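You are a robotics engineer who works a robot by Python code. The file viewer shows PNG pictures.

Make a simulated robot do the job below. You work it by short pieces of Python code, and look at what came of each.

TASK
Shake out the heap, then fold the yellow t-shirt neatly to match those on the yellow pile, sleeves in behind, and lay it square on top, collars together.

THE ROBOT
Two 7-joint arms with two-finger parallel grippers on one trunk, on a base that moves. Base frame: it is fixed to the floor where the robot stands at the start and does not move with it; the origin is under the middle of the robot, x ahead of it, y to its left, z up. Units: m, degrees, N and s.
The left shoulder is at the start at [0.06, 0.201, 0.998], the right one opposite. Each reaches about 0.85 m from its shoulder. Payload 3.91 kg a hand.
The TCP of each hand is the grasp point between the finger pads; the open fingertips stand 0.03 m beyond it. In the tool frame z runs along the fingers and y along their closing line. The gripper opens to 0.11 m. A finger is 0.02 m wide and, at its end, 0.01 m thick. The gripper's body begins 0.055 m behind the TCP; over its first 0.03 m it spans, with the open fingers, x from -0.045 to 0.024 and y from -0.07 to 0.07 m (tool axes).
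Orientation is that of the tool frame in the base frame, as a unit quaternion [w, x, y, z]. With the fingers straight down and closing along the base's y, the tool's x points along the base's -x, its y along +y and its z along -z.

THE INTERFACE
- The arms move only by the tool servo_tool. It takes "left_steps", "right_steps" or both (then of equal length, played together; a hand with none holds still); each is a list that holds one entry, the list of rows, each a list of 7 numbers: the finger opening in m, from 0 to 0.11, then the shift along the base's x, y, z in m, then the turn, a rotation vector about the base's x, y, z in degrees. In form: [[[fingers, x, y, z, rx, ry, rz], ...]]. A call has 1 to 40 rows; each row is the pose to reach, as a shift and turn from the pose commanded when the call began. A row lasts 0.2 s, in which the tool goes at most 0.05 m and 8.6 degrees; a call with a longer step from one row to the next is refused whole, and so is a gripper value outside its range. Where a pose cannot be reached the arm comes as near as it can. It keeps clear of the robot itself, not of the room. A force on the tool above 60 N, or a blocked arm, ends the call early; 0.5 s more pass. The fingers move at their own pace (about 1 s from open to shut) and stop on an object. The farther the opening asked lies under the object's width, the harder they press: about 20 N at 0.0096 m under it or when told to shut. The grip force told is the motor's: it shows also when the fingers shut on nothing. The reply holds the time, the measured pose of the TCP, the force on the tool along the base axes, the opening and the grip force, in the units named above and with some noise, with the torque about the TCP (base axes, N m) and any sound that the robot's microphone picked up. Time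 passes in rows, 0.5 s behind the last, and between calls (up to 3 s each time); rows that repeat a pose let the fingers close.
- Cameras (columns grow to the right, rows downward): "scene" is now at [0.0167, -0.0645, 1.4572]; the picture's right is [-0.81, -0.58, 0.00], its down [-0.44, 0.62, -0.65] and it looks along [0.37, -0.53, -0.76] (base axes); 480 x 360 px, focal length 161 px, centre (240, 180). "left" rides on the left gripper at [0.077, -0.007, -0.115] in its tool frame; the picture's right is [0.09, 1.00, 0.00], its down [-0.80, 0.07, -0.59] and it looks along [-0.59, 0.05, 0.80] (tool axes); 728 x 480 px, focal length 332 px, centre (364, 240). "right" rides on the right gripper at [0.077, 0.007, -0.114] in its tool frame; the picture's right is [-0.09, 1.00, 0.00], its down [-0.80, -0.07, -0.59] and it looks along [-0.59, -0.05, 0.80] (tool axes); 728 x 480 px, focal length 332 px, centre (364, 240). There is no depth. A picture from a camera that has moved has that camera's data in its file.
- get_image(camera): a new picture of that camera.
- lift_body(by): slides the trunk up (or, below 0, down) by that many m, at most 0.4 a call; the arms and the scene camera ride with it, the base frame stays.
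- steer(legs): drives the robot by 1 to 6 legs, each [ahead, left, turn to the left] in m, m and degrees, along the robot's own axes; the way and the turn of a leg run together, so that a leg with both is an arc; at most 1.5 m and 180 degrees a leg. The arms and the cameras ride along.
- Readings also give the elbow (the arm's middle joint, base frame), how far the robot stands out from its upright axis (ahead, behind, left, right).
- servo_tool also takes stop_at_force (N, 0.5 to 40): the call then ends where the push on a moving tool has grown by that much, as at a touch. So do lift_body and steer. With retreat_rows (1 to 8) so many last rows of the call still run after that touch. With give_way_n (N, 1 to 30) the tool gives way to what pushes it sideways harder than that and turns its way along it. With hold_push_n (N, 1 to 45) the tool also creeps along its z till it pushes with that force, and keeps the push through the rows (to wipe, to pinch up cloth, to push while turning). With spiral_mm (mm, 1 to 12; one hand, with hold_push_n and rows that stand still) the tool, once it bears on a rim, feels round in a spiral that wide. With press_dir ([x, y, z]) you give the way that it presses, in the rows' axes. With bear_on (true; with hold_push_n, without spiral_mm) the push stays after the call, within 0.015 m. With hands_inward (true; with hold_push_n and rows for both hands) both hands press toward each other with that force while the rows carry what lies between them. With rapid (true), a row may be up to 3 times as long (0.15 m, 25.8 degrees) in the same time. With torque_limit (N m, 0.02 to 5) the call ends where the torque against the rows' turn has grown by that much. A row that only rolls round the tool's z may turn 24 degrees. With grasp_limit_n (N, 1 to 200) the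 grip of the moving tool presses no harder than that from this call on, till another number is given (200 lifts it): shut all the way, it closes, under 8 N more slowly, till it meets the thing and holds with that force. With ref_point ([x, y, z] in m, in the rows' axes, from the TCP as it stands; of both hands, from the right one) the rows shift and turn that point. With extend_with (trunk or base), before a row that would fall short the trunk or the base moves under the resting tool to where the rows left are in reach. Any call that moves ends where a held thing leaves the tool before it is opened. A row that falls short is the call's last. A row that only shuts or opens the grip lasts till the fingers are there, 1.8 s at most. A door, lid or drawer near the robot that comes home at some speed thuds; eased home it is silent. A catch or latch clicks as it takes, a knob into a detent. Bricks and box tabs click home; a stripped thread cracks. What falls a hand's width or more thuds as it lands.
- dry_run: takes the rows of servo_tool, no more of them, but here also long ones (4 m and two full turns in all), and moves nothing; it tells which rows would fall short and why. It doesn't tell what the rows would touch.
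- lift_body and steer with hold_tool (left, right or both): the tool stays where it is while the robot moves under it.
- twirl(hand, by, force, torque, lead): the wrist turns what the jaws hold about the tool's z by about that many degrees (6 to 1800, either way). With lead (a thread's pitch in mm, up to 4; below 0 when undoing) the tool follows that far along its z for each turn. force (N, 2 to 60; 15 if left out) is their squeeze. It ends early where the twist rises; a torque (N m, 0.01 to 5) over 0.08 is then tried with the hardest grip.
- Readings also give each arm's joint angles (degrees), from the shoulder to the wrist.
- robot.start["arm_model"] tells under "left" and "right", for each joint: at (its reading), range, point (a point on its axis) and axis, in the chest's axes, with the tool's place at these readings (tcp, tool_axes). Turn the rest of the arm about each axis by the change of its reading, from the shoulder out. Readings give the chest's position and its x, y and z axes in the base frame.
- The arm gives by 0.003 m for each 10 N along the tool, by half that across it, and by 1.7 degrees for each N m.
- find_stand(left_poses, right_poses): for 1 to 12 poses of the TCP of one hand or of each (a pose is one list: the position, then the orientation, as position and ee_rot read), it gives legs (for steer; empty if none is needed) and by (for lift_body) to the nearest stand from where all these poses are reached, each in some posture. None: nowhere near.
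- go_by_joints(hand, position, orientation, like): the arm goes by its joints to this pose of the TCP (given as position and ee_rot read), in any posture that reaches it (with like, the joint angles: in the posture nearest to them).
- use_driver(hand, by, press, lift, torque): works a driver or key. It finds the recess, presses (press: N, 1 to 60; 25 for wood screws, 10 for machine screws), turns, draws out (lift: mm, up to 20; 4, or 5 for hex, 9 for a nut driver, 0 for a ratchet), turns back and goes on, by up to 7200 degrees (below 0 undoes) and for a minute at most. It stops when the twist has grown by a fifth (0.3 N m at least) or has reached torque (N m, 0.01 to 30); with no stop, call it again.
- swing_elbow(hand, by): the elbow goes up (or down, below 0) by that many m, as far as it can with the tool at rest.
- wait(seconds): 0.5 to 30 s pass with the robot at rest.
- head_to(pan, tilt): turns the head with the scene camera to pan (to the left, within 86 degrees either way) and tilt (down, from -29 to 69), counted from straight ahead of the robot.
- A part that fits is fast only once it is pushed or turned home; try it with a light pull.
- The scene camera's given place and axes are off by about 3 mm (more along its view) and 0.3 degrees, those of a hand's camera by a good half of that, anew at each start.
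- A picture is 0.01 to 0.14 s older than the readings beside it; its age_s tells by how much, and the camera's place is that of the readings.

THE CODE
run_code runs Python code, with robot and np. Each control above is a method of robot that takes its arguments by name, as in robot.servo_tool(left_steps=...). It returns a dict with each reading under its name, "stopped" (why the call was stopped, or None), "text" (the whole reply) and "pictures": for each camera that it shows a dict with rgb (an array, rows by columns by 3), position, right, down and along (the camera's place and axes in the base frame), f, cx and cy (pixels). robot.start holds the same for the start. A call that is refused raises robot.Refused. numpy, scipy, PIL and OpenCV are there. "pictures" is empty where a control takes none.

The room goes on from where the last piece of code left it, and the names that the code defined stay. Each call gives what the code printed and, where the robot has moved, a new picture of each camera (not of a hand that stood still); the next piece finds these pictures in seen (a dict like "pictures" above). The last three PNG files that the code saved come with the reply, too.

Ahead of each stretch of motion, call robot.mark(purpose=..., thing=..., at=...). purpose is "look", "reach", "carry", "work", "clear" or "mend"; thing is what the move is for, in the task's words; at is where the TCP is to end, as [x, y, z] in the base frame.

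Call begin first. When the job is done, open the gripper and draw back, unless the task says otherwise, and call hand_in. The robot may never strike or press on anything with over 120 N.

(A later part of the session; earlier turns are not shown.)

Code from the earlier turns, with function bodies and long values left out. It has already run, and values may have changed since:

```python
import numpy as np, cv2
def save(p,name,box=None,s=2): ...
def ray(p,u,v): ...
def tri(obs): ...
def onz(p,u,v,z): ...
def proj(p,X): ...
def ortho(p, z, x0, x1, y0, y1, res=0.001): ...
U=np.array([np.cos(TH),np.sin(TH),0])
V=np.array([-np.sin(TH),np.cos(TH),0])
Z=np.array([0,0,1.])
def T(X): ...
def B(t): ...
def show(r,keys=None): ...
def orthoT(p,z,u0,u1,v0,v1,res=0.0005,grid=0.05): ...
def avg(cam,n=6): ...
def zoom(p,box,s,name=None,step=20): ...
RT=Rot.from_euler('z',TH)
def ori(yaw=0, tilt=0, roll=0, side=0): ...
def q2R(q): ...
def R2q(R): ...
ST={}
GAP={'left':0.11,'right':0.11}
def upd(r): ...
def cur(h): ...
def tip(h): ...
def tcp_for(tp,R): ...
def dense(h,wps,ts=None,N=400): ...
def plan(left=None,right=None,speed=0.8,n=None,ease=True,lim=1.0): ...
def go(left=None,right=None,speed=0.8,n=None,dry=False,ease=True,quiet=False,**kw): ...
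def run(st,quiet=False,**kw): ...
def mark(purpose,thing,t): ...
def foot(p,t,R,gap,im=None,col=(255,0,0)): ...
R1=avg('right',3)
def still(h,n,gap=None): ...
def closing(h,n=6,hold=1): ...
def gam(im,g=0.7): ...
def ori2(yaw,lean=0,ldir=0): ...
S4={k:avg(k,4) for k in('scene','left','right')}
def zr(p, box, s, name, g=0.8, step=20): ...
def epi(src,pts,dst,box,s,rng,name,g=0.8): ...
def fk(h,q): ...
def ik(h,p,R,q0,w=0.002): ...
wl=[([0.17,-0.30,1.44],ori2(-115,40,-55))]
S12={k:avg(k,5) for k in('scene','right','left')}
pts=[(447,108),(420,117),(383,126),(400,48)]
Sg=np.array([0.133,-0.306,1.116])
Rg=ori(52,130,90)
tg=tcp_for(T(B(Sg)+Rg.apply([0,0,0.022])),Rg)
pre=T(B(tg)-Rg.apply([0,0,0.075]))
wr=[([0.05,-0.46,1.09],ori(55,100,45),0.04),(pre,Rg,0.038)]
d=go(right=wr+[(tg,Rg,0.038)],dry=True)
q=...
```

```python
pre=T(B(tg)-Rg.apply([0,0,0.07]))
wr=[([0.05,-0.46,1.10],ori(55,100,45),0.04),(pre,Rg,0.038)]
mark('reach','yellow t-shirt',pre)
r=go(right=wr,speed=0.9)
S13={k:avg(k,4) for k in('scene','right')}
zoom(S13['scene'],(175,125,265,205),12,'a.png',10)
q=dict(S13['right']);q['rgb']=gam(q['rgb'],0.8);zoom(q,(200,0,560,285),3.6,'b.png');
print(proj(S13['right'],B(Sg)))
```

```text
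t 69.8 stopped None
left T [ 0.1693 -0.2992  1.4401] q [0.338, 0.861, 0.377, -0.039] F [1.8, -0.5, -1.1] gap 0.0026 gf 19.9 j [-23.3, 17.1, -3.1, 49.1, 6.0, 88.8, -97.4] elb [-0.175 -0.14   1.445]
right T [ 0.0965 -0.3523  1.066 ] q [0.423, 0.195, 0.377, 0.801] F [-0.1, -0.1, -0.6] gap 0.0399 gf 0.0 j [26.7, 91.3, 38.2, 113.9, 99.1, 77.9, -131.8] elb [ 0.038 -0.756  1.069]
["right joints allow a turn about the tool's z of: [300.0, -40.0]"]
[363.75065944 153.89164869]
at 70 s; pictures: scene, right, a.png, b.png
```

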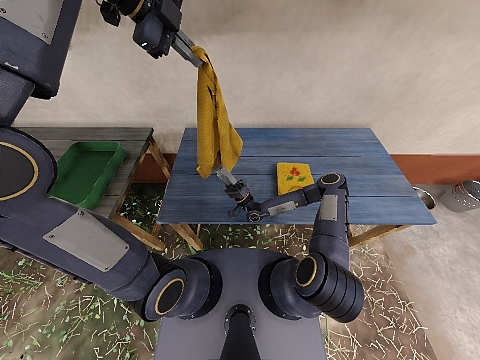

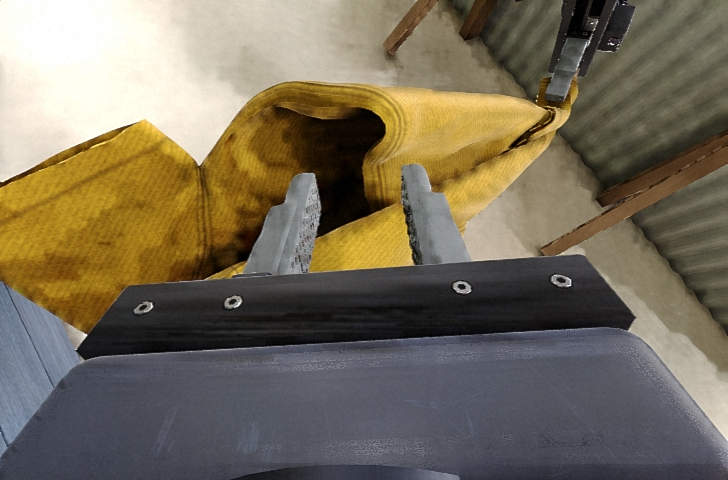

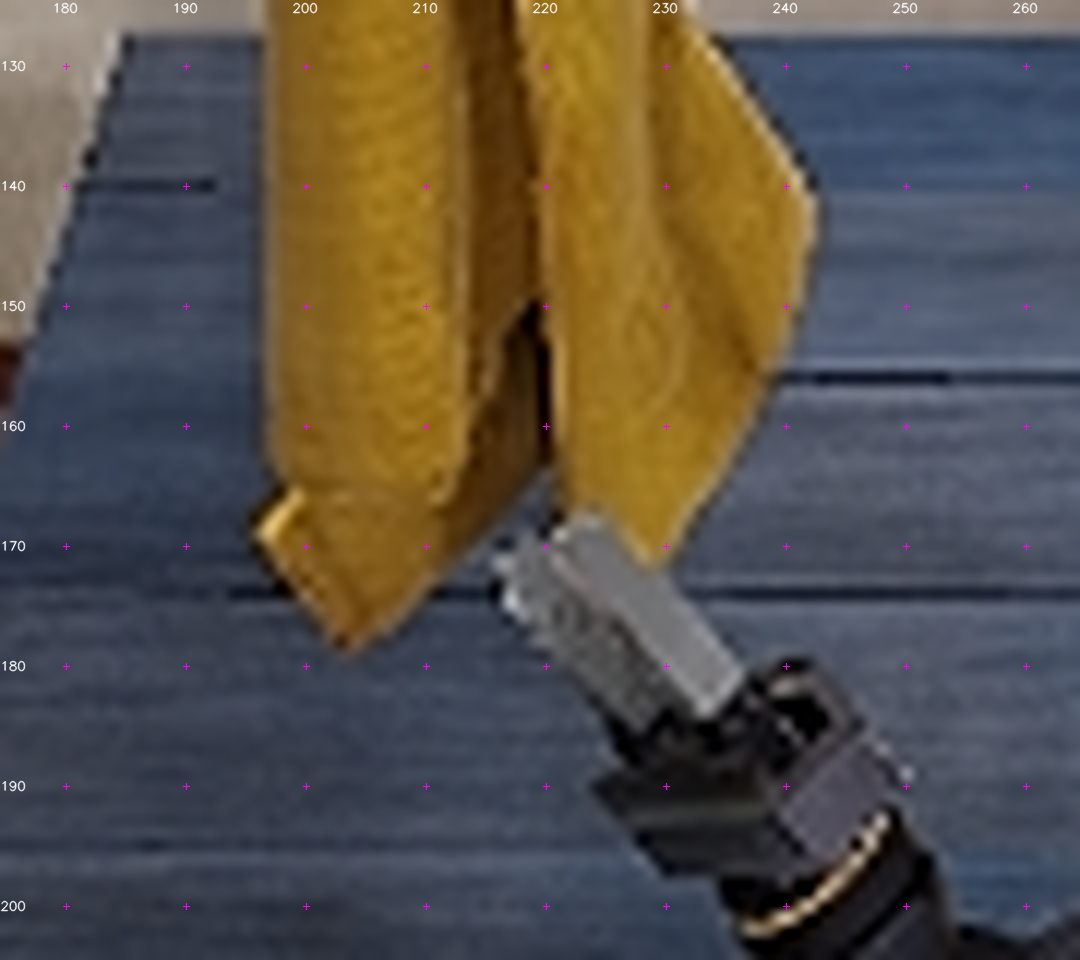

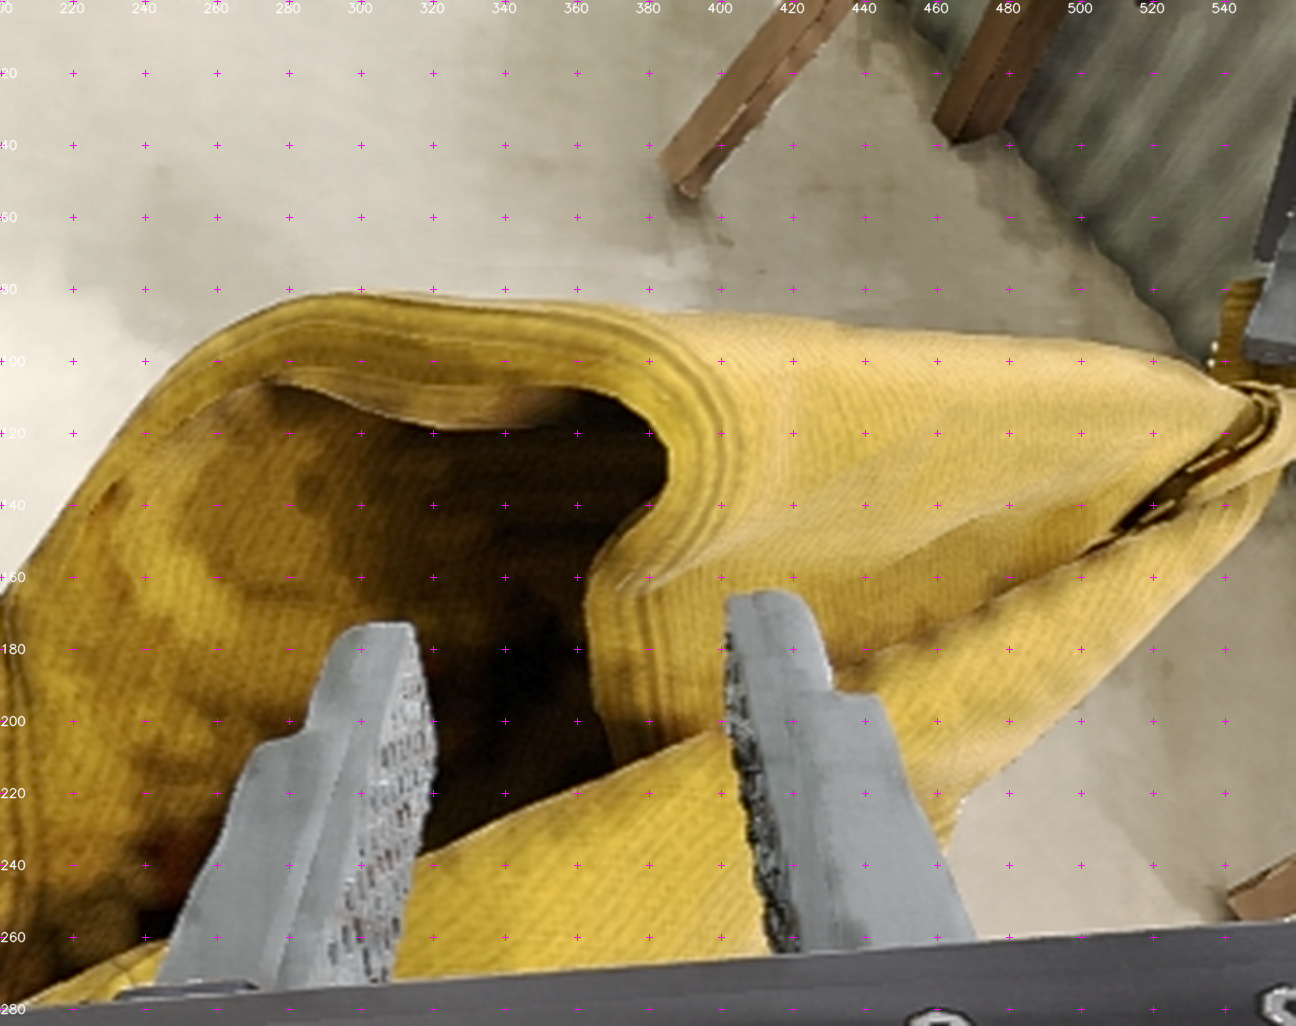

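```python
def densify(c,n=30):
    c=np.array(c,float);return np.concatenate([np.linspace(c[i],c[i+1],n,endpoint=False) for i in range(len(c)-1)]+[c[-1:]])
def match(p1,pts,p2,curve):
    cv=densify(curve);out=[]
    for a in pts:
        rs=[tri([(p1,*a),(p2,*b)]) for b in cv];i=int(np.argmin([e[0] for x,e in rs]))
        out.append(T(rs[i][0]));print(a,np.round(cv[i]),np.round(T(rs[i][0]),3),round(rs[i][1][0],4))
    return out
match(S13['right'],[(375,114),(385,130),(375,146),(364,162),(364,185),(372,212)],S12['right'],[(449,108),(440,113),(420,117),(400,122),(383,126),(360,131)])
match(S13['right'],[(400,203),(360,217),(318,237)],S12['right'],[(378,230),(380,180),(382,130),(380,70),(380,30)]);
```

```text
(375, 114) [449. 108.] [ 0.103 -0.303  1.111] 0.0023
(385, 130) [449. 108.] [ 0.101 -0.314  1.111] 0.0005
(375, 146) [433. 114.] [ 0.119 -0.311  1.114] 0.0
(364, 162) [417. 118.] [ 0.137 -0.309  1.116] 0.0001
(364, 185) [398. 123.] [ 0.156 -0.316  1.119] 0.0001
(372, 212) [378. 127.] [ 0.17  -0.331  1.121] 0.0001
(400, 203) [381. 148.] [ 0.166 -0.336  1.142] 0.0001
(360, 217) [381. 112.] [ 0.165 -0.332  1.108] 0.0001
(318, 237) [380.  76.] [ 0.164 -0.331  1.075] 0.0001
at 70 s; pictures: none, as the robot has not moved
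```

```python
Sg=np.array([0.145,-0.312,1.118])
tg=tcp_for(T(B(Sg)+Rg.apply([0,0.002,0.024])),Rg)
mark('reach','yellow t-shirt',tg)
r=go(right=[(tg,Rg,0.036)],n=4)
S14={k:avg(k,2) for k in('scene','right')}
q=dict(S14['right']);q['rgb']=gam(q['rgb'],0.8);zoom(q,(200,60,560,285),3.6,'b.png');
```

```text
t 71.2 stopped None
left T [ 0.1693 -0.2992  1.4401] q [0.338, 0.861, 0.377, -0.039] F [1.8, -0.7, -0.9] gap 0.0026 gf 19.7 j [-23.3, 17.0, -3.1, 49.1, 6.0, 88.8, -97.4] elb [-0.175 -0.14   1.445]
right T [ 0.141  -0.3163  1.1158] q [0.424, 0.197, 0.373, 0.801] F [-0.2, 0.0, -0.4] gap 0.037 gf 0.1 j [20.2, 88.1, 46.7, 108.0, 108.1, 72.1, -129.2] elb [ 0.052 -0.73   1.099]
["right joints allow a turn about the tool's z of: [300.0, -70.0]"]
at 71 s; pictures: scene, right, b.png
```

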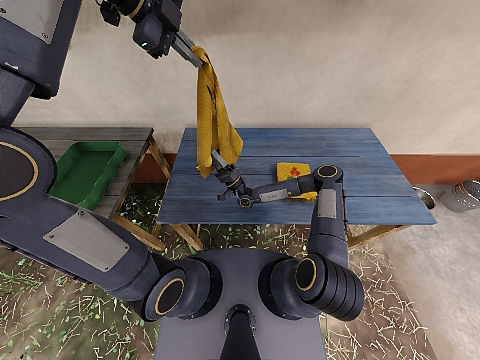

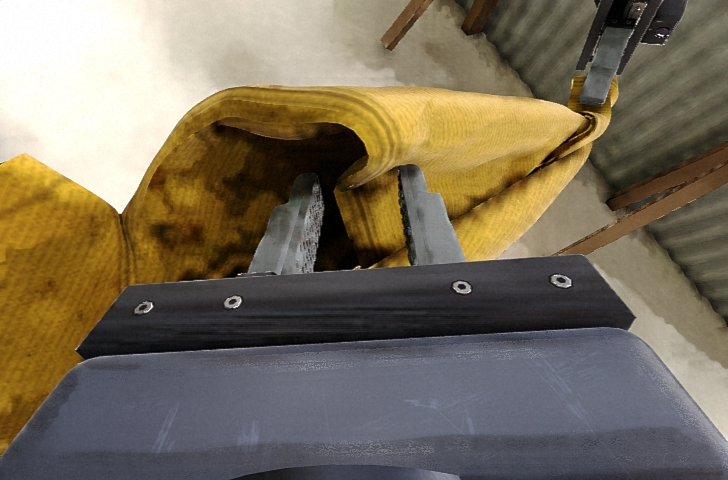

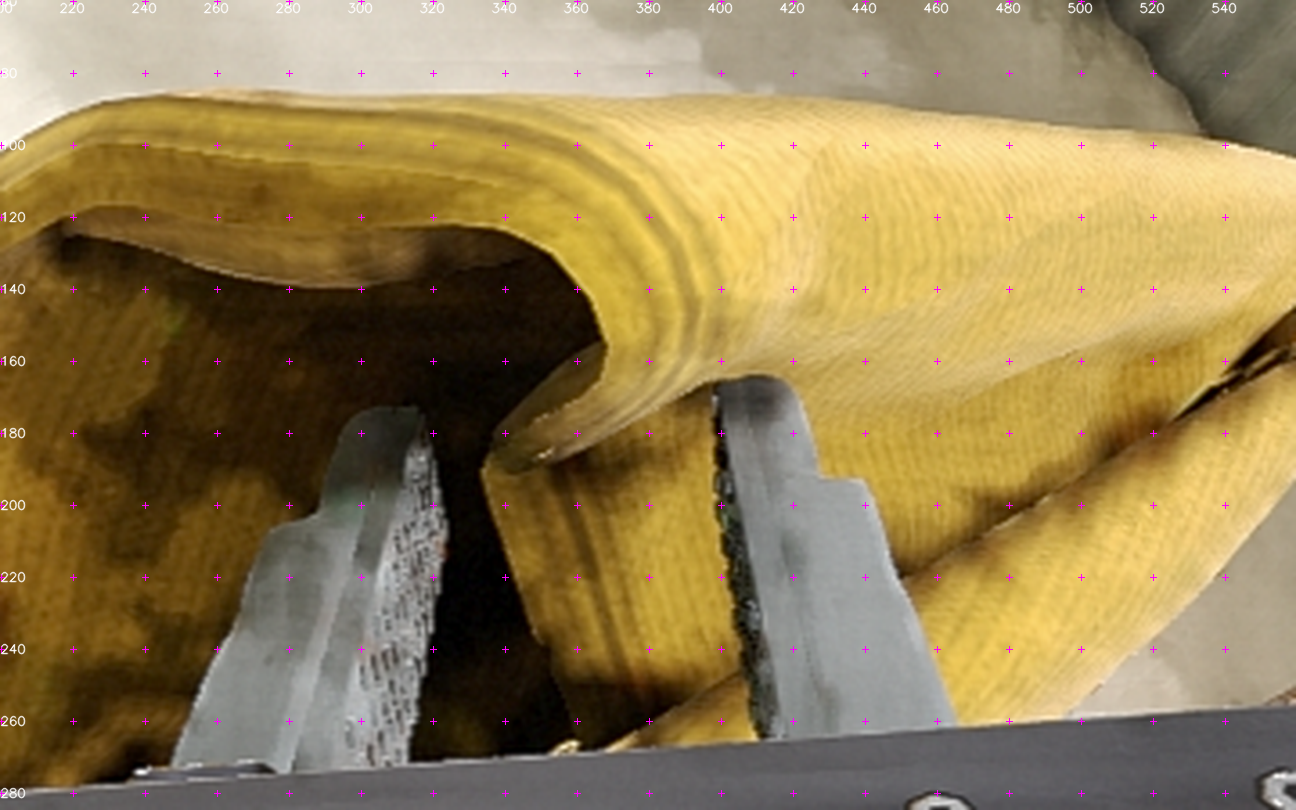

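```python
p,R_=cur('right')
r=go(right=[(p+[0.003,0.004,0.02],R_,0.036)],n=2,quiet=True)
a=robot.get_image(camera='right')['pictures']['right'];q=dict(a);q['rgb']=gam(q['rgb'],0.8);zoom(q,(200,60,560,285),3.6,'b.png');
```

```text
["right joints allow a turn about the tool's z of: [310.0, -80.0]"]
at 73 s; pictures: scene, right, b.png
```

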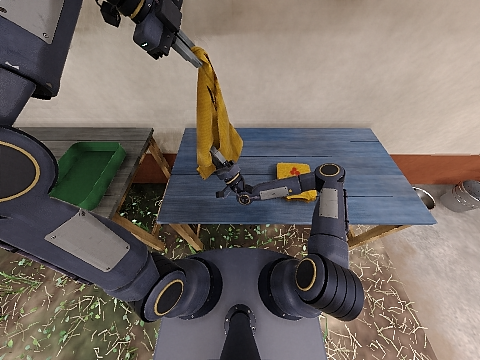

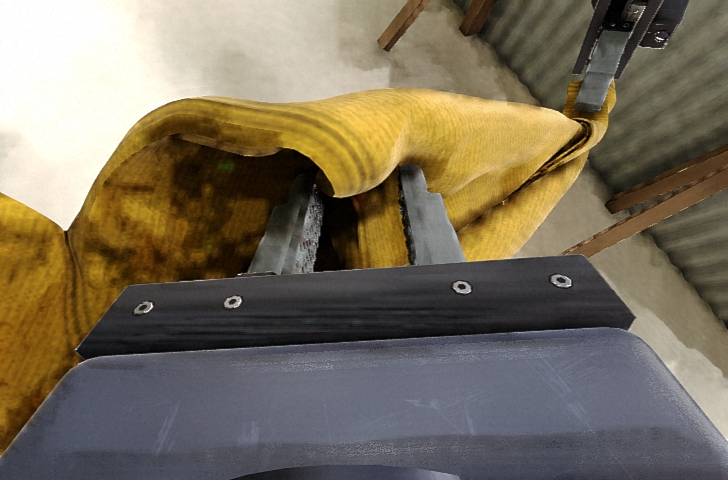

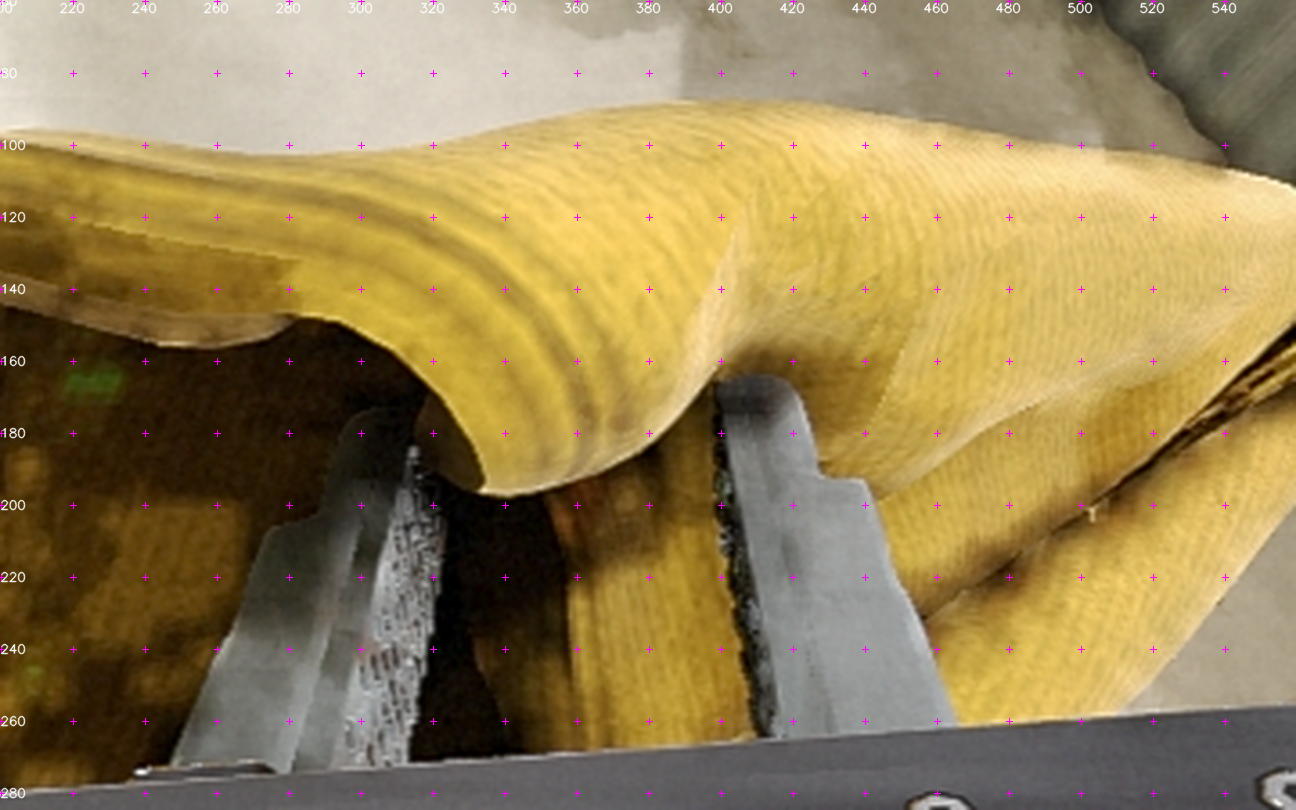

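```python
p,R_=cur('right')
ut=B(p)+R_.apply([0,0.018,0.03])
Rg2=ori(52,155,90)
a_=np.array([np.cos(np.radians(52)),np.sin(np.radians(52)),0])
p2=T(ut-Rg2.apply([0,0.018,0.03]))-0.010*a_+[0,0,-0.002]
print(p2)
d=go(right=[(p2,Rg2,0.036)],dry=True)
if 'every row' in d['text']:
    r=go(right=[(p2,Rg2,0.036)])
    a=robot.get_image(camera='right')['pictures']['right'];q=dict(a);q['rgb']=gam(q['rgb'],0.7);zoom(q,(200,60,560,285),3.6,'b.png');
```

```text
[ 0.14700268 -0.30905727  1.13179231]
5 rows: every row is in reach
t 75.0 stopped None
left T [ 0.1693 -0.2989  1.4401] q [0.338, 0.861, 0.377, -0.04] F [1.2, -0.4, -0.9] gap 0.0026 gf 19.9 j [-25.3, 17.0, -6.2, 49.3, 7.3, 88.7, -98.1] elb [-0.177 -0.143  1.447]
right T [ 0.1468 -0.3085  1.132 ] q [0.455, 0.102, 0.191, 0.864] F [-0.2, -0.2, -0.4] gap 0.037 gf 0.1 j [13.2, 99.2, 50.2, 88.4, 89.5, 88.1, -119.9] elb [ 0.059 -0.669  1.052]
["right joints allow a turn about the tool's z of: [290.0, -50.0]"]
at 75 s; pictures: scene, right, b.png
```

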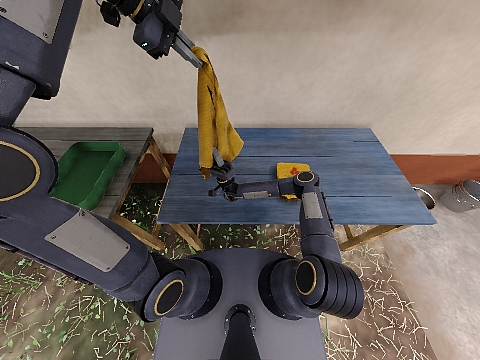

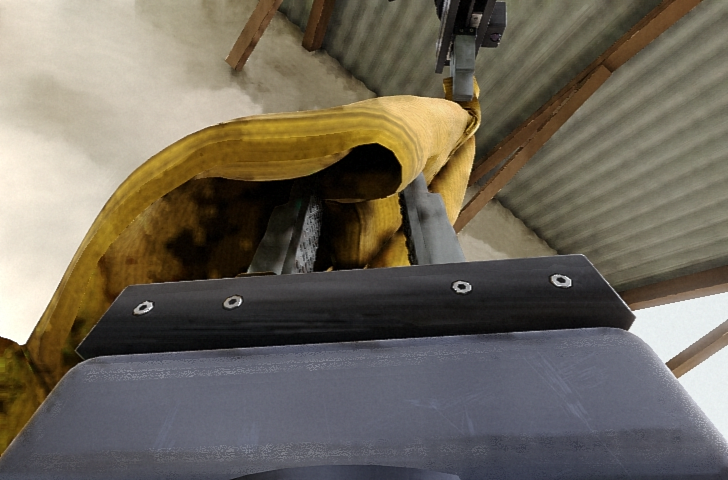

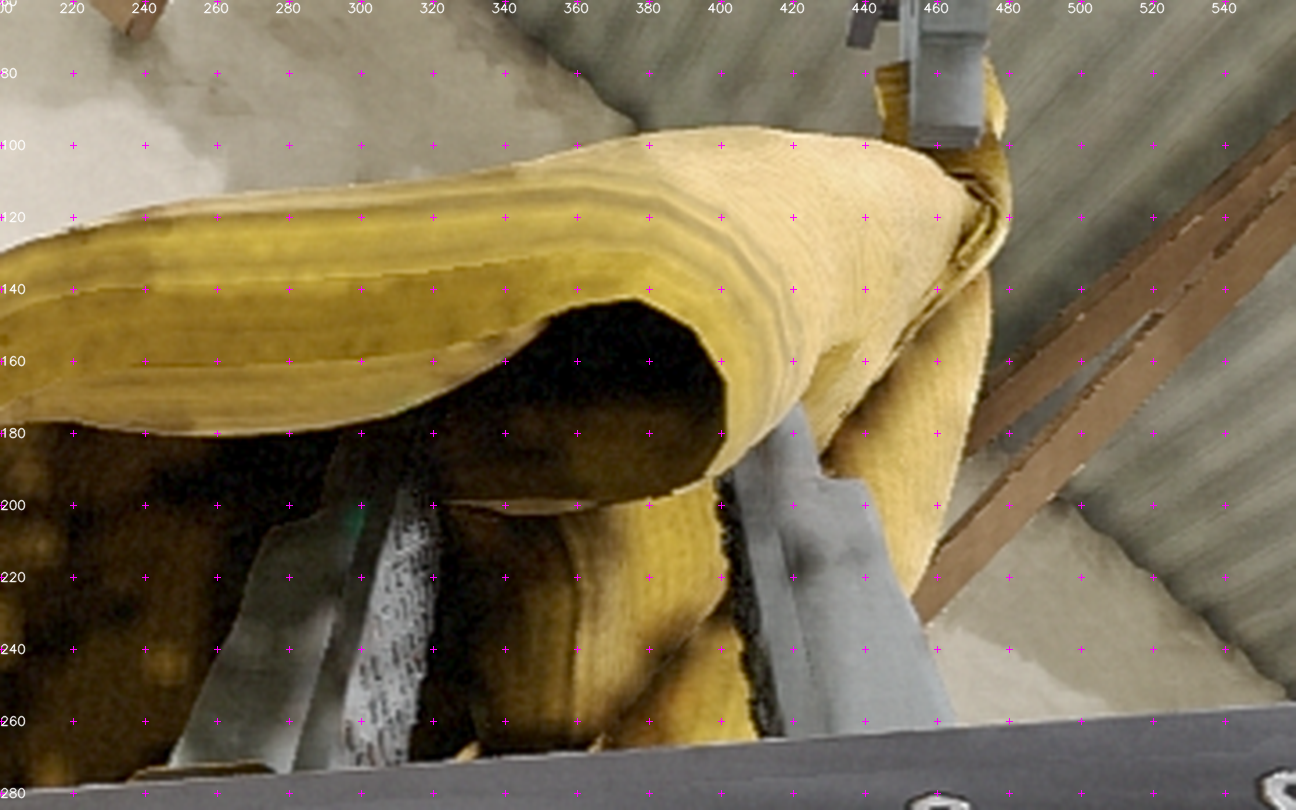

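```python
r=run({'right_steps':[[[0.0,0,0,0,0,0,0]]]})
a=robot.get_image(camera='right')['pictures']['right'];q=dict(a);q['rgb']=gam(q['rgb'],0.7);zoom(q,(200,60,560,285),3.6,'b.png');
```

```text
t 77.9 stopped None
left T [ 0.1694 -0.2988  1.4401] q [0.338, 0.861, 0.377, -0.04] F [1.2, -0.5, -1.0] gap 0.0026 gf 20.3 j [-25.3, 17.0, -6.2, 49.3, 7.3, 88.7, -98.1] elb [-0.177 -0.143  1.447]
right T [ 0.1465 -0.3091  1.1324] q [0.455, 0.101, 0.191, 0.864] F [-0.1, -0.2, -0.5] gap 0.003 gf 15.3 j [13.2, 99.2, 50.2, 88.5, 89.4, 88.2, -119.9] elb [ 0.06  -0.67   1.052]
["right joints allow a turn about the tool's z of: [290.0, -50.0]"]
at 78 s; pictures: scene, right, b.png
```

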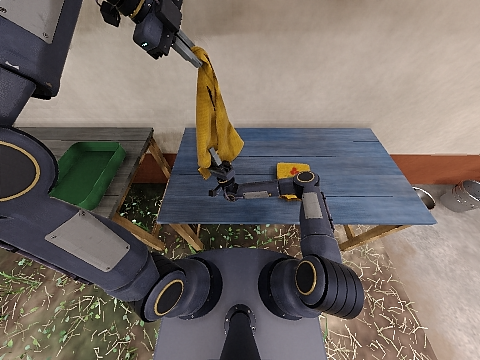

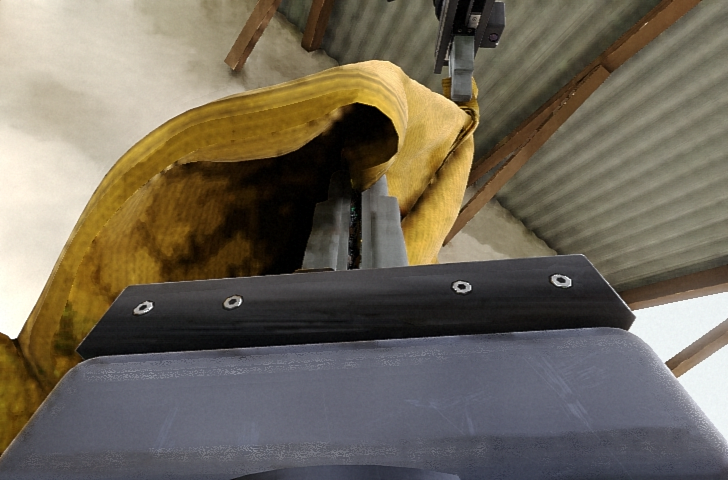

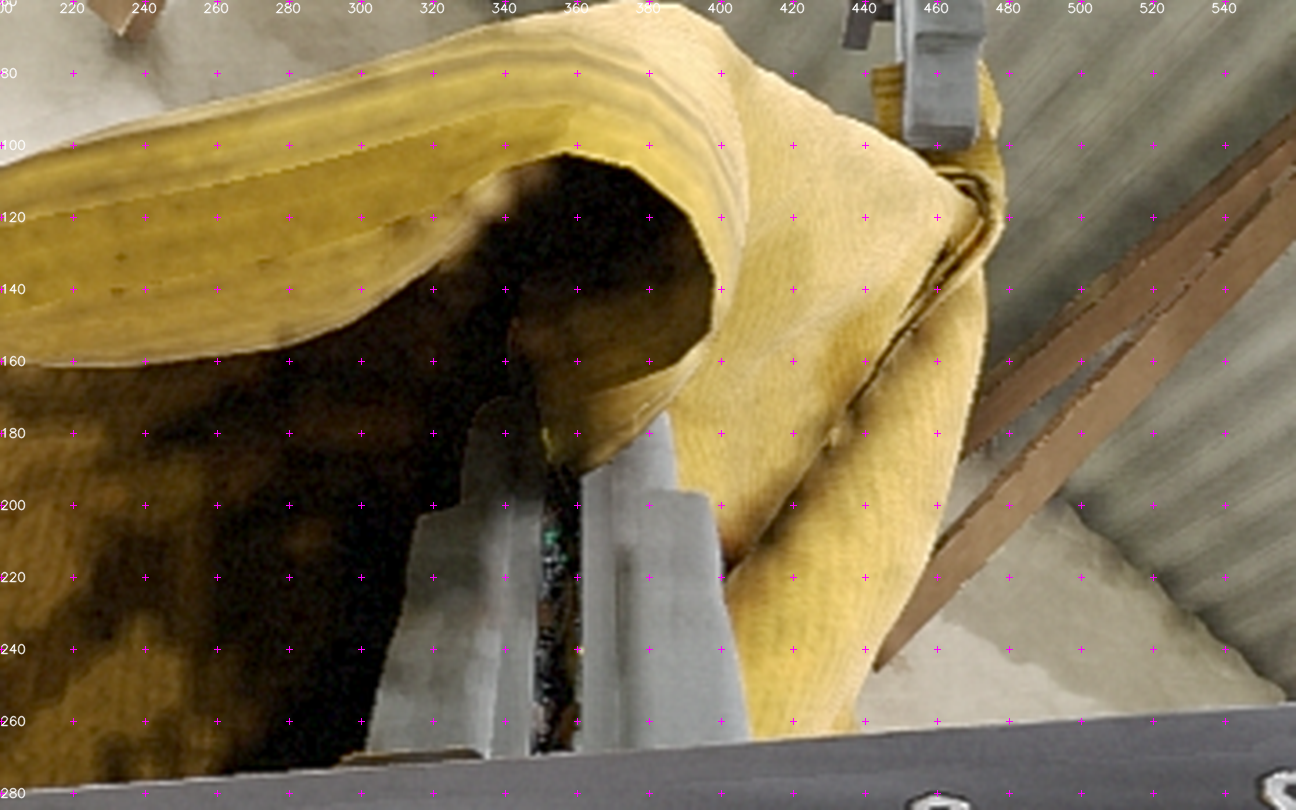

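```python
wl=[([0.165,-0.24,1.41],ori2(-30,38,-45)),([0.16,-0.17,1.38],ori2(55,40,-45))]
wr=[([0.09,-0.38,1.17],ori(55,120,50)),([0.15,-0.48,1.29],ori(65,75,0))]
d=go(left=wl,right=wr,dry=True)
if 'every row' in d['text']:
    mark('work','yellow t-shirt',wr[-1][0])
    r=go(left=wl,right=wr,speed=0.9)
    S15={k:avg(k,3) for k in('scene',)}
    zoom(S15['scene'],(130,55,310,215),6,'a.png',10)
    print(tip('left'),tip('right'),np.linalg.norm(tip('left')-tip('right')))
```

```text
26 rows: every row is in reach
t 83.4 stopped None
left T [ 0.16   -0.171   1.3799] q [0.052, -0.299, 0.892, -0.335] F [1.4, -0.6, -1.4] gap 0.0026 gf 20.1 j [-24.1, 6.5, -25.5, 66.4, 12.5, 80.8, 49.9] elb [-0.231 -0.114  1.45 ]
right T [ 0.1504 -0.4806  1.2897] q [0.557, -0.318, 0.727, 0.244] F [0.4, 0.8, -0.4] gap 0.0026 gf 15.8 j [33.8, 9.7, 44.3, 105.2, 57.6, 43.4, -98.0] elb [-0.218 -0.761  1.431]
["left joints allow a turn about the tool's z of: [220.0, -120.0]", "right joints allow a turn about the tool's z of: [270.0, -170.0]"]
[ 0.17348648 -0.1845974   1.35679578] [ 0.16275028 -0.4543956   1.28189958] 0.2802066646922584
at 83 s; pictures: scene, right, left, a.png
```

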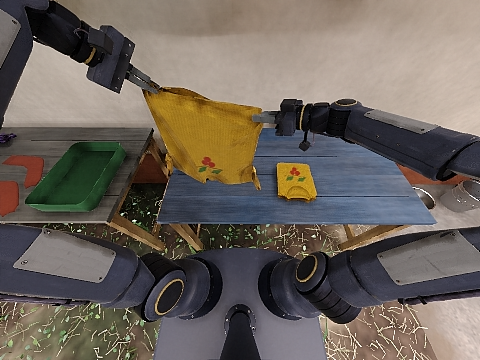

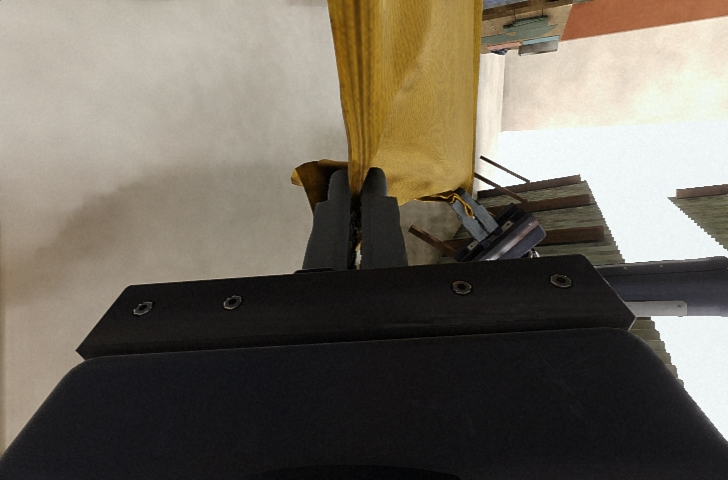

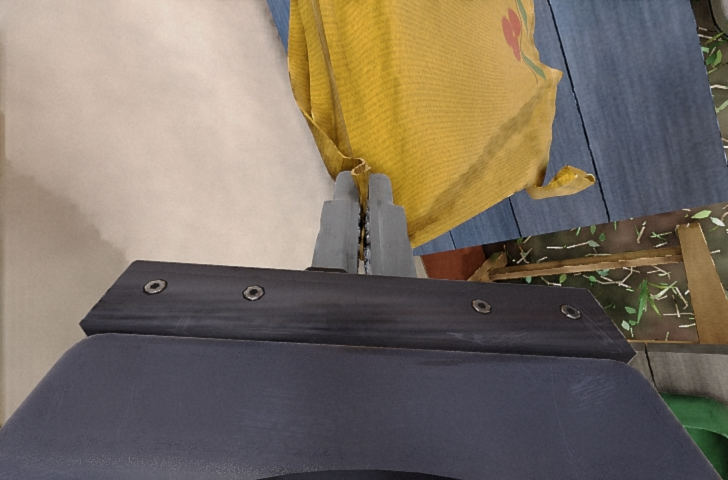

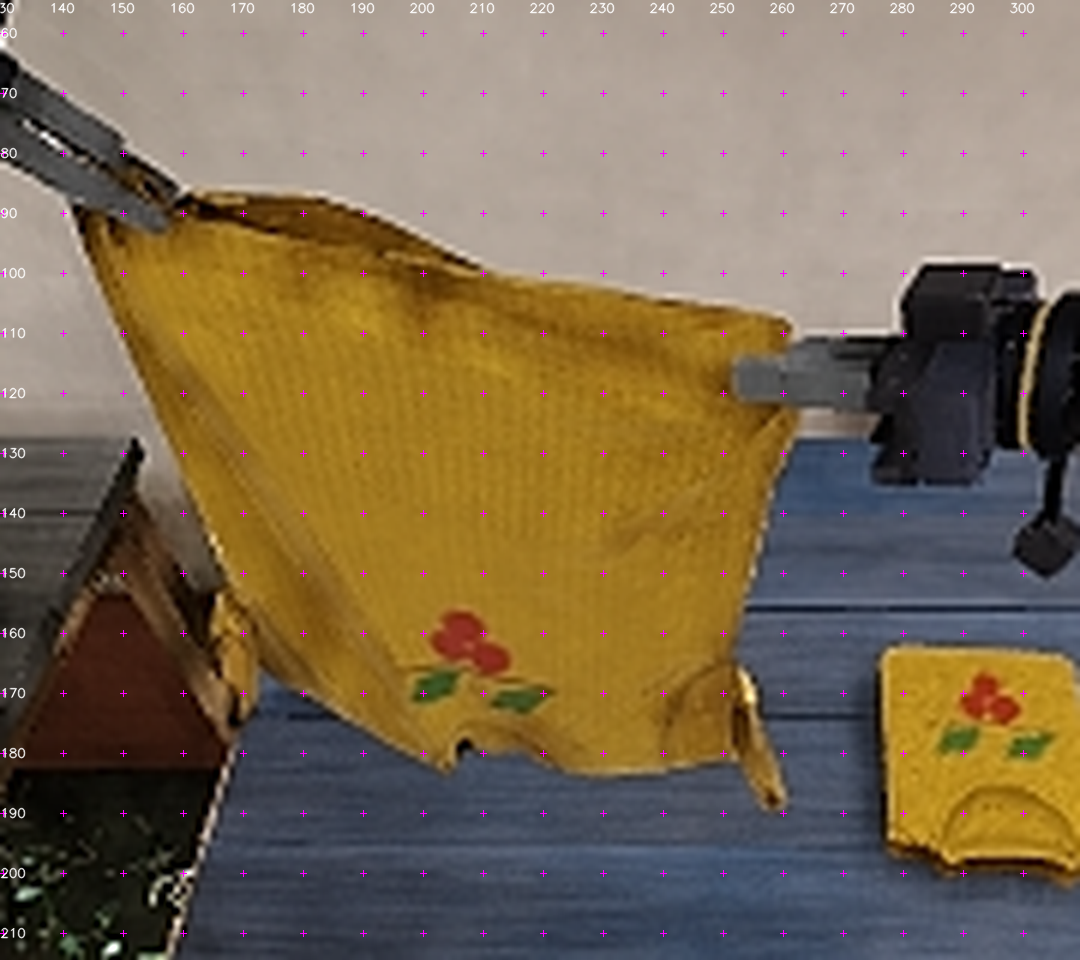

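```python
save(gam(S4['right']['rgb'],0.7),'a.png',(0,0,200,240),4)
save(gam(S12['left']['rgb'],0.7),'b.png',(0,0,200,360),3)
for z in(0.2,0.3,0.4,0.6,0.8,0.9):
    print(z,np.round(T(onz(R1,585,56,z)),3),np.round(T(onz(S4['right'],50,152,z)),3),np.round(T(onz(S12['left'],60,15,z)),3),np.round(T(onz(S15['scene'],240,249,z)),3))
print(ST['stands out'])
save(gam(S15['scene']['rgb'],0.7),'c.png',(120,200,360,360),4)
```

```text
0.2 [-0.172 -0.168  0.2  ] [-0.138 -0.624  0.2  ] [-0.161 -0.646  0.2  ] [ 0.007 -0.416  0.2  ]
0.3 [-0.143 -0.222  0.3  ] [-0.115 -0.604  0.3  ] [-0.136 -0.61   0.3  ] [-0.014 -0.416  0.3  ]
0.4 [-0.114 -0.275  0.4  ] [-0.092 -0.583  0.4  ] [-0.112 -0.573  0.4  ] [-0.034 -0.416  0.4  ]
0.6 [-0.057 -0.383  0.6  ] [-0.047 -0.542  0.6  ] [-0.062 -0.501  0.6  ] [-0.076 -0.416  0.6  ]
0.8 [ 0.   -0.49  0.8 ] [-0.002 -0.501  0.8  ] [-0.013 -0.428  0.8  ] [-0.118 -0.416  0.8  ]
0.9 [ 0.029 -0.544  0.9  ] [ 0.02  -0.481  0.9  ] [ 0.012 -0.392  0.9  ] [-0.139 -0.416  0.9  ]
[0.51, 0.29, 0.39, 0.42]
at 83 s; pictures: a.png, b.png, c.png
```

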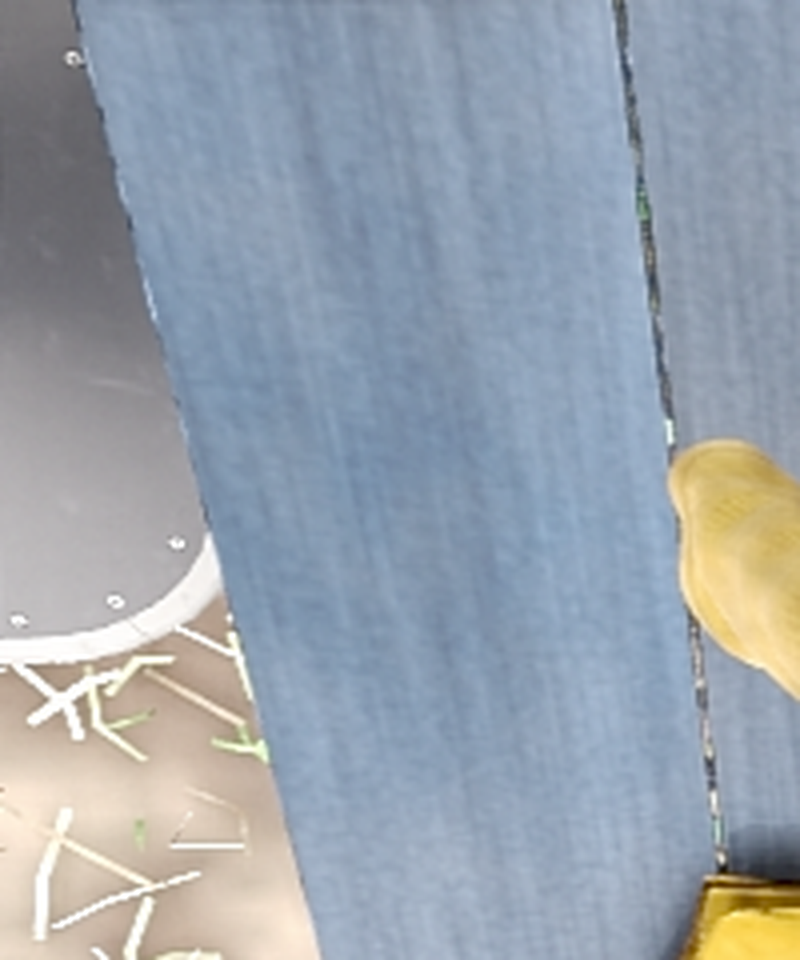

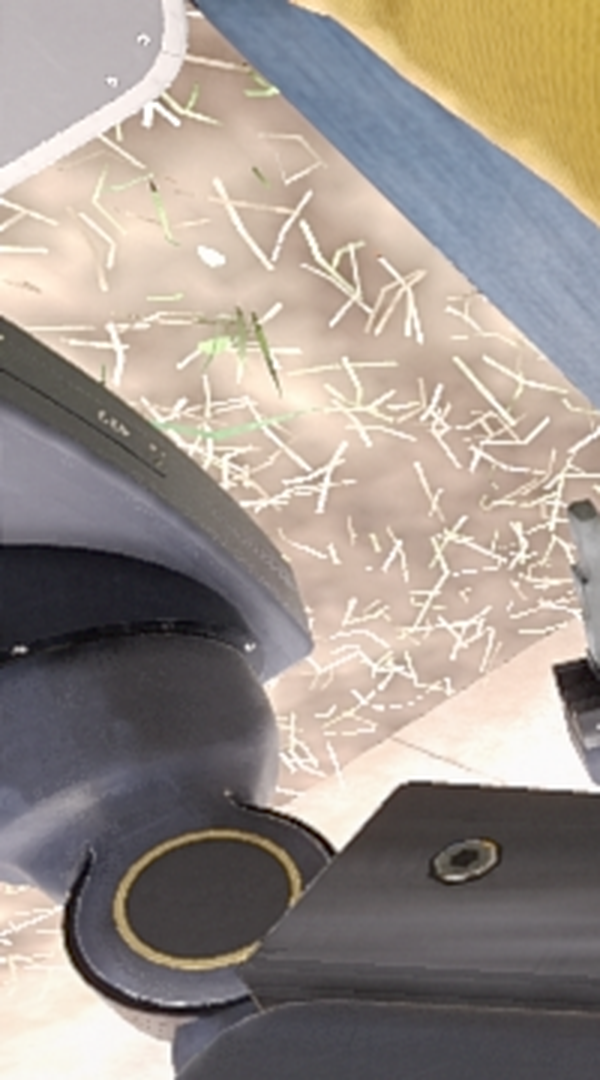

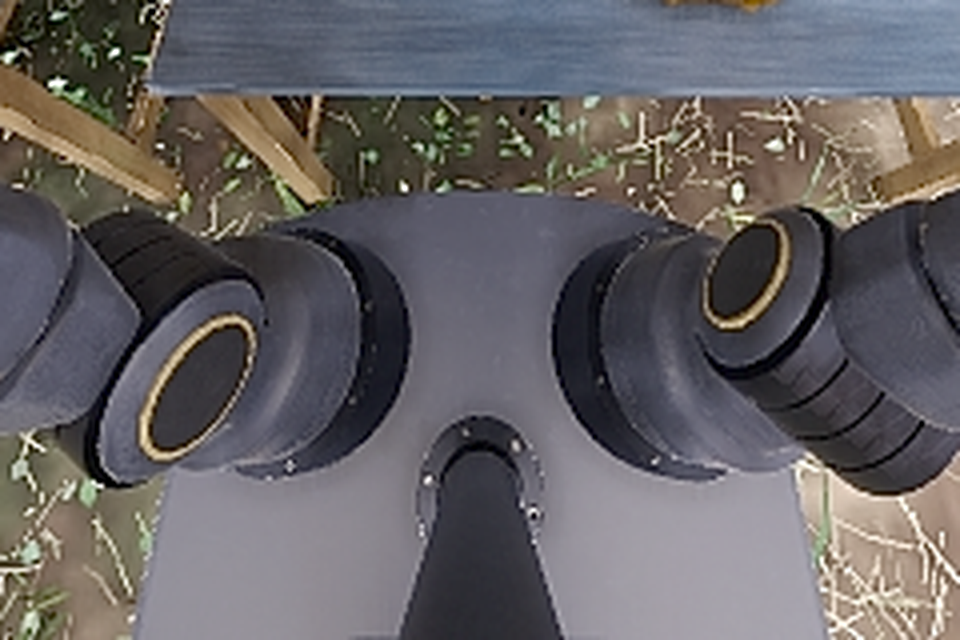

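```python
mark('carry','yellow t-shirt',cur('right')[0]+[0.085,0,0])
r=upd(robot.steer(legs=[[0.085,0.015,0]]));show(r);print(T(list(r['robot x, y, heading'][:2])+[0]),r['robot x, y, heading'])
def rows_T(h,ds): return [[GAP[h],*map(float,d[0]*U+d[1]*V+d[2]*Z),0,0,0] for d in ds]
ds=[(-0.02,0,0.05),(0.03,0,-0.05),(-0.02,0,0.05),(0.03,0,-0.05),(-0.02,0,0.05),(0.02,0,-0.04),(0,0,0)]
st={'left_steps':[rows_T('left',ds)],'right_steps':[rows_T('right',ds)]}
print(robot.dry_run(**st)['text'])
mark('work','yellow t-shirt',cur('right')[0])
r=run(st,rapid=True)
```

```text
t 85.2 stopped None
left T [ 0.2448 -0.1554  1.3802] q [0.052, -0.299, 0.892, -0.336] F [1.1, -0.8, -1.2] gap 0.0026 gf 19.7 j [-24.1, 6.3, -25.5, 66.5, 12.5, 80.8, 49.9] elb [-0.146 -0.099  1.45 ]
right T [ 0.2357 -0.465   1.2903] q [0.558, -0.318, 0.727, 0.245] F [-0.1, 0.6, -0.3] gap 0.0026 gf 15.5 j [33.8, 9.7, 44.3, 105.2, 57.6, 43.4, -98.0] elb [-0.132 -0.745  1.432]
[-0.23888542 -0.40092619  0.        ] [0.1704, -0.2873, -17.4]
every row is in reach
t 87.7 stopped None
left T [ 0.2452 -0.1561  1.3801] q [0.052, -0.299, 0.892, -0.335] F [1.4, -0.3, -1.3] gap 0.0026 gf 19.9 j [-22.5, 6.3, -23.6, 66.6, 12.1, 80.7, 50.1] elb [-0.147 -0.097  1.45 ]
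right T [ 0.2356 -0.4644  1.2902] q [0.557, -0.318, 0.727, 0.245] F [0.3, 0.3, -0.4] gap 0.0026 gf 15.7 j [26.0, 8.6, 35.4, 105.3, 59.8, 44.8, -99.3] elb [-0.134 -0.738  1.436]
["left joints allow a turn about the tool's z of: [220.0, -120.0]", "right joints allow a turn about the tool's z of: [270.0, -70.0]"]
at 88 s; pictures: scene, right, left
```

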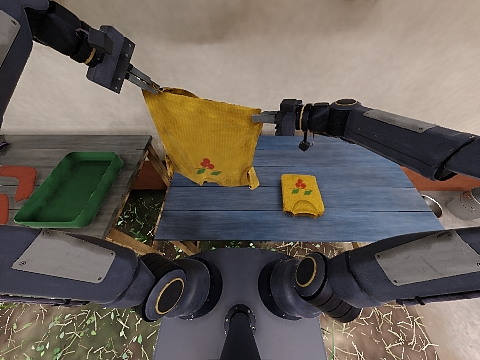

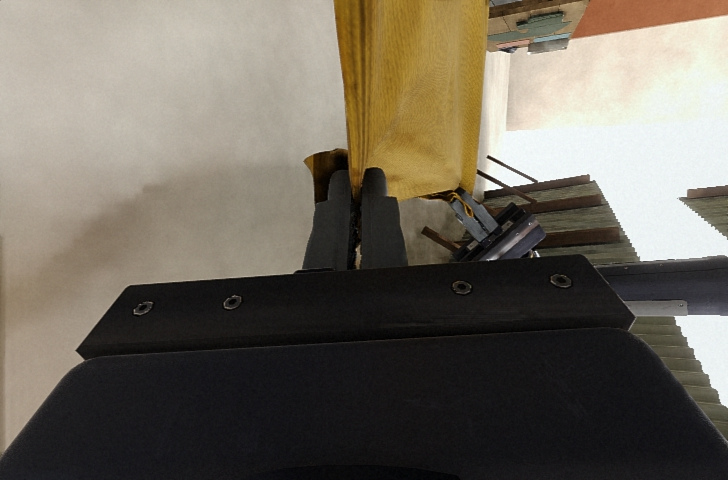

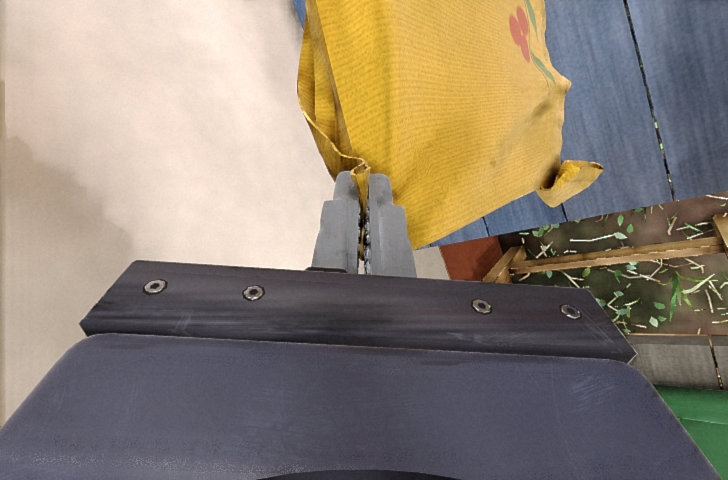

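```python
S16={k:avg(k,4) for k in('scene','left')}
zoom(S16['scene'],(150,135,280,205),10,'a.png',10)
zoom(S16['left'],(470,0,630,230),5,'b.png',20);
```

```text
at 90 s; pictures: a.png, b.png
```

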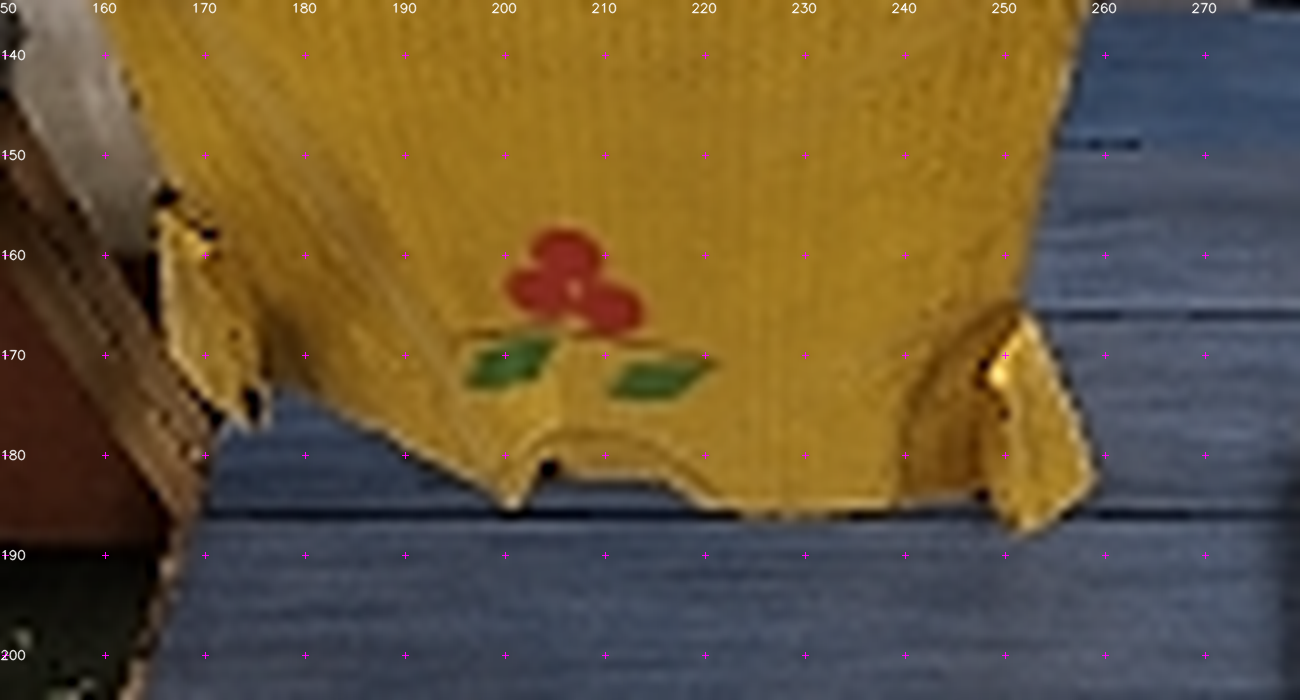

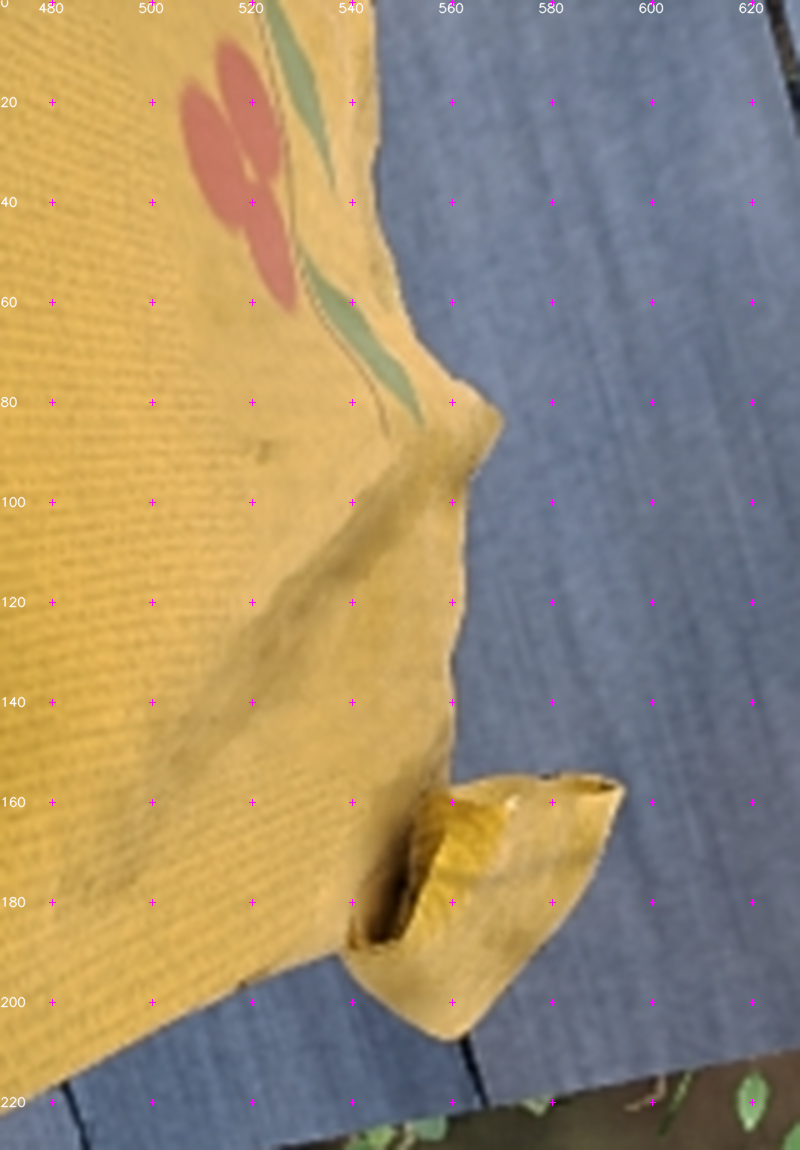

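```python
for n,a,b in[('collarL',(570,83),(200.5,185)),('cherry',(512,31),(206,160)),('leafL',(541,66),(200.5,171)),('slvtip',(594,157),(174,177)),('armpit',(538,189),(166,155)),('shoulder',(560,156),(177,173))]:
    x,e=tri([(S16['left'],*a),(S16['scene'],*b)]);print(n,np.round(T(x),3),np.round(e[0],4))
def onu(p,u_,v_,uu):
    o,d=ray(p,u_,v_);t=(uu-T(o)[0])/(d@U);return T(o+d*t)
for n,b in[('colR',(222,186)),('shR',(239,185)),('pitR',(251,165)),('slvR',(253,188))]: print(n,np.round(onu(S16['scene'],*b,0.25),3))
print(tip('left'),tip('right'))
```

```text
collarL [ 0.226 -0.21   0.936] 0.0014
cherry [ 0.236 -0.264  1.101] 0.0013
leafL [ 0.232 -0.231  1.037] 0.0
slvtip [ 0.21  -0.117  1.023] 0.0006
armpit [ 0.247 -0.111  1.12 ] 0.0012
shoulder [ 0.24  -0.125  1.016] 0.004
colR [ 0.25  -0.308  0.891]
shR [ 0.25  -0.395  0.9  ]
pitR [ 0.25  -0.447  1.056]
slvR [ 0.25  -0.468  0.872]
[ 0.25873331 -0.16961151  1.35699578] [ 0.24788418 -0.43815207  1.28241806]
at 90 s; pictures: none, as the robot has not moved
```

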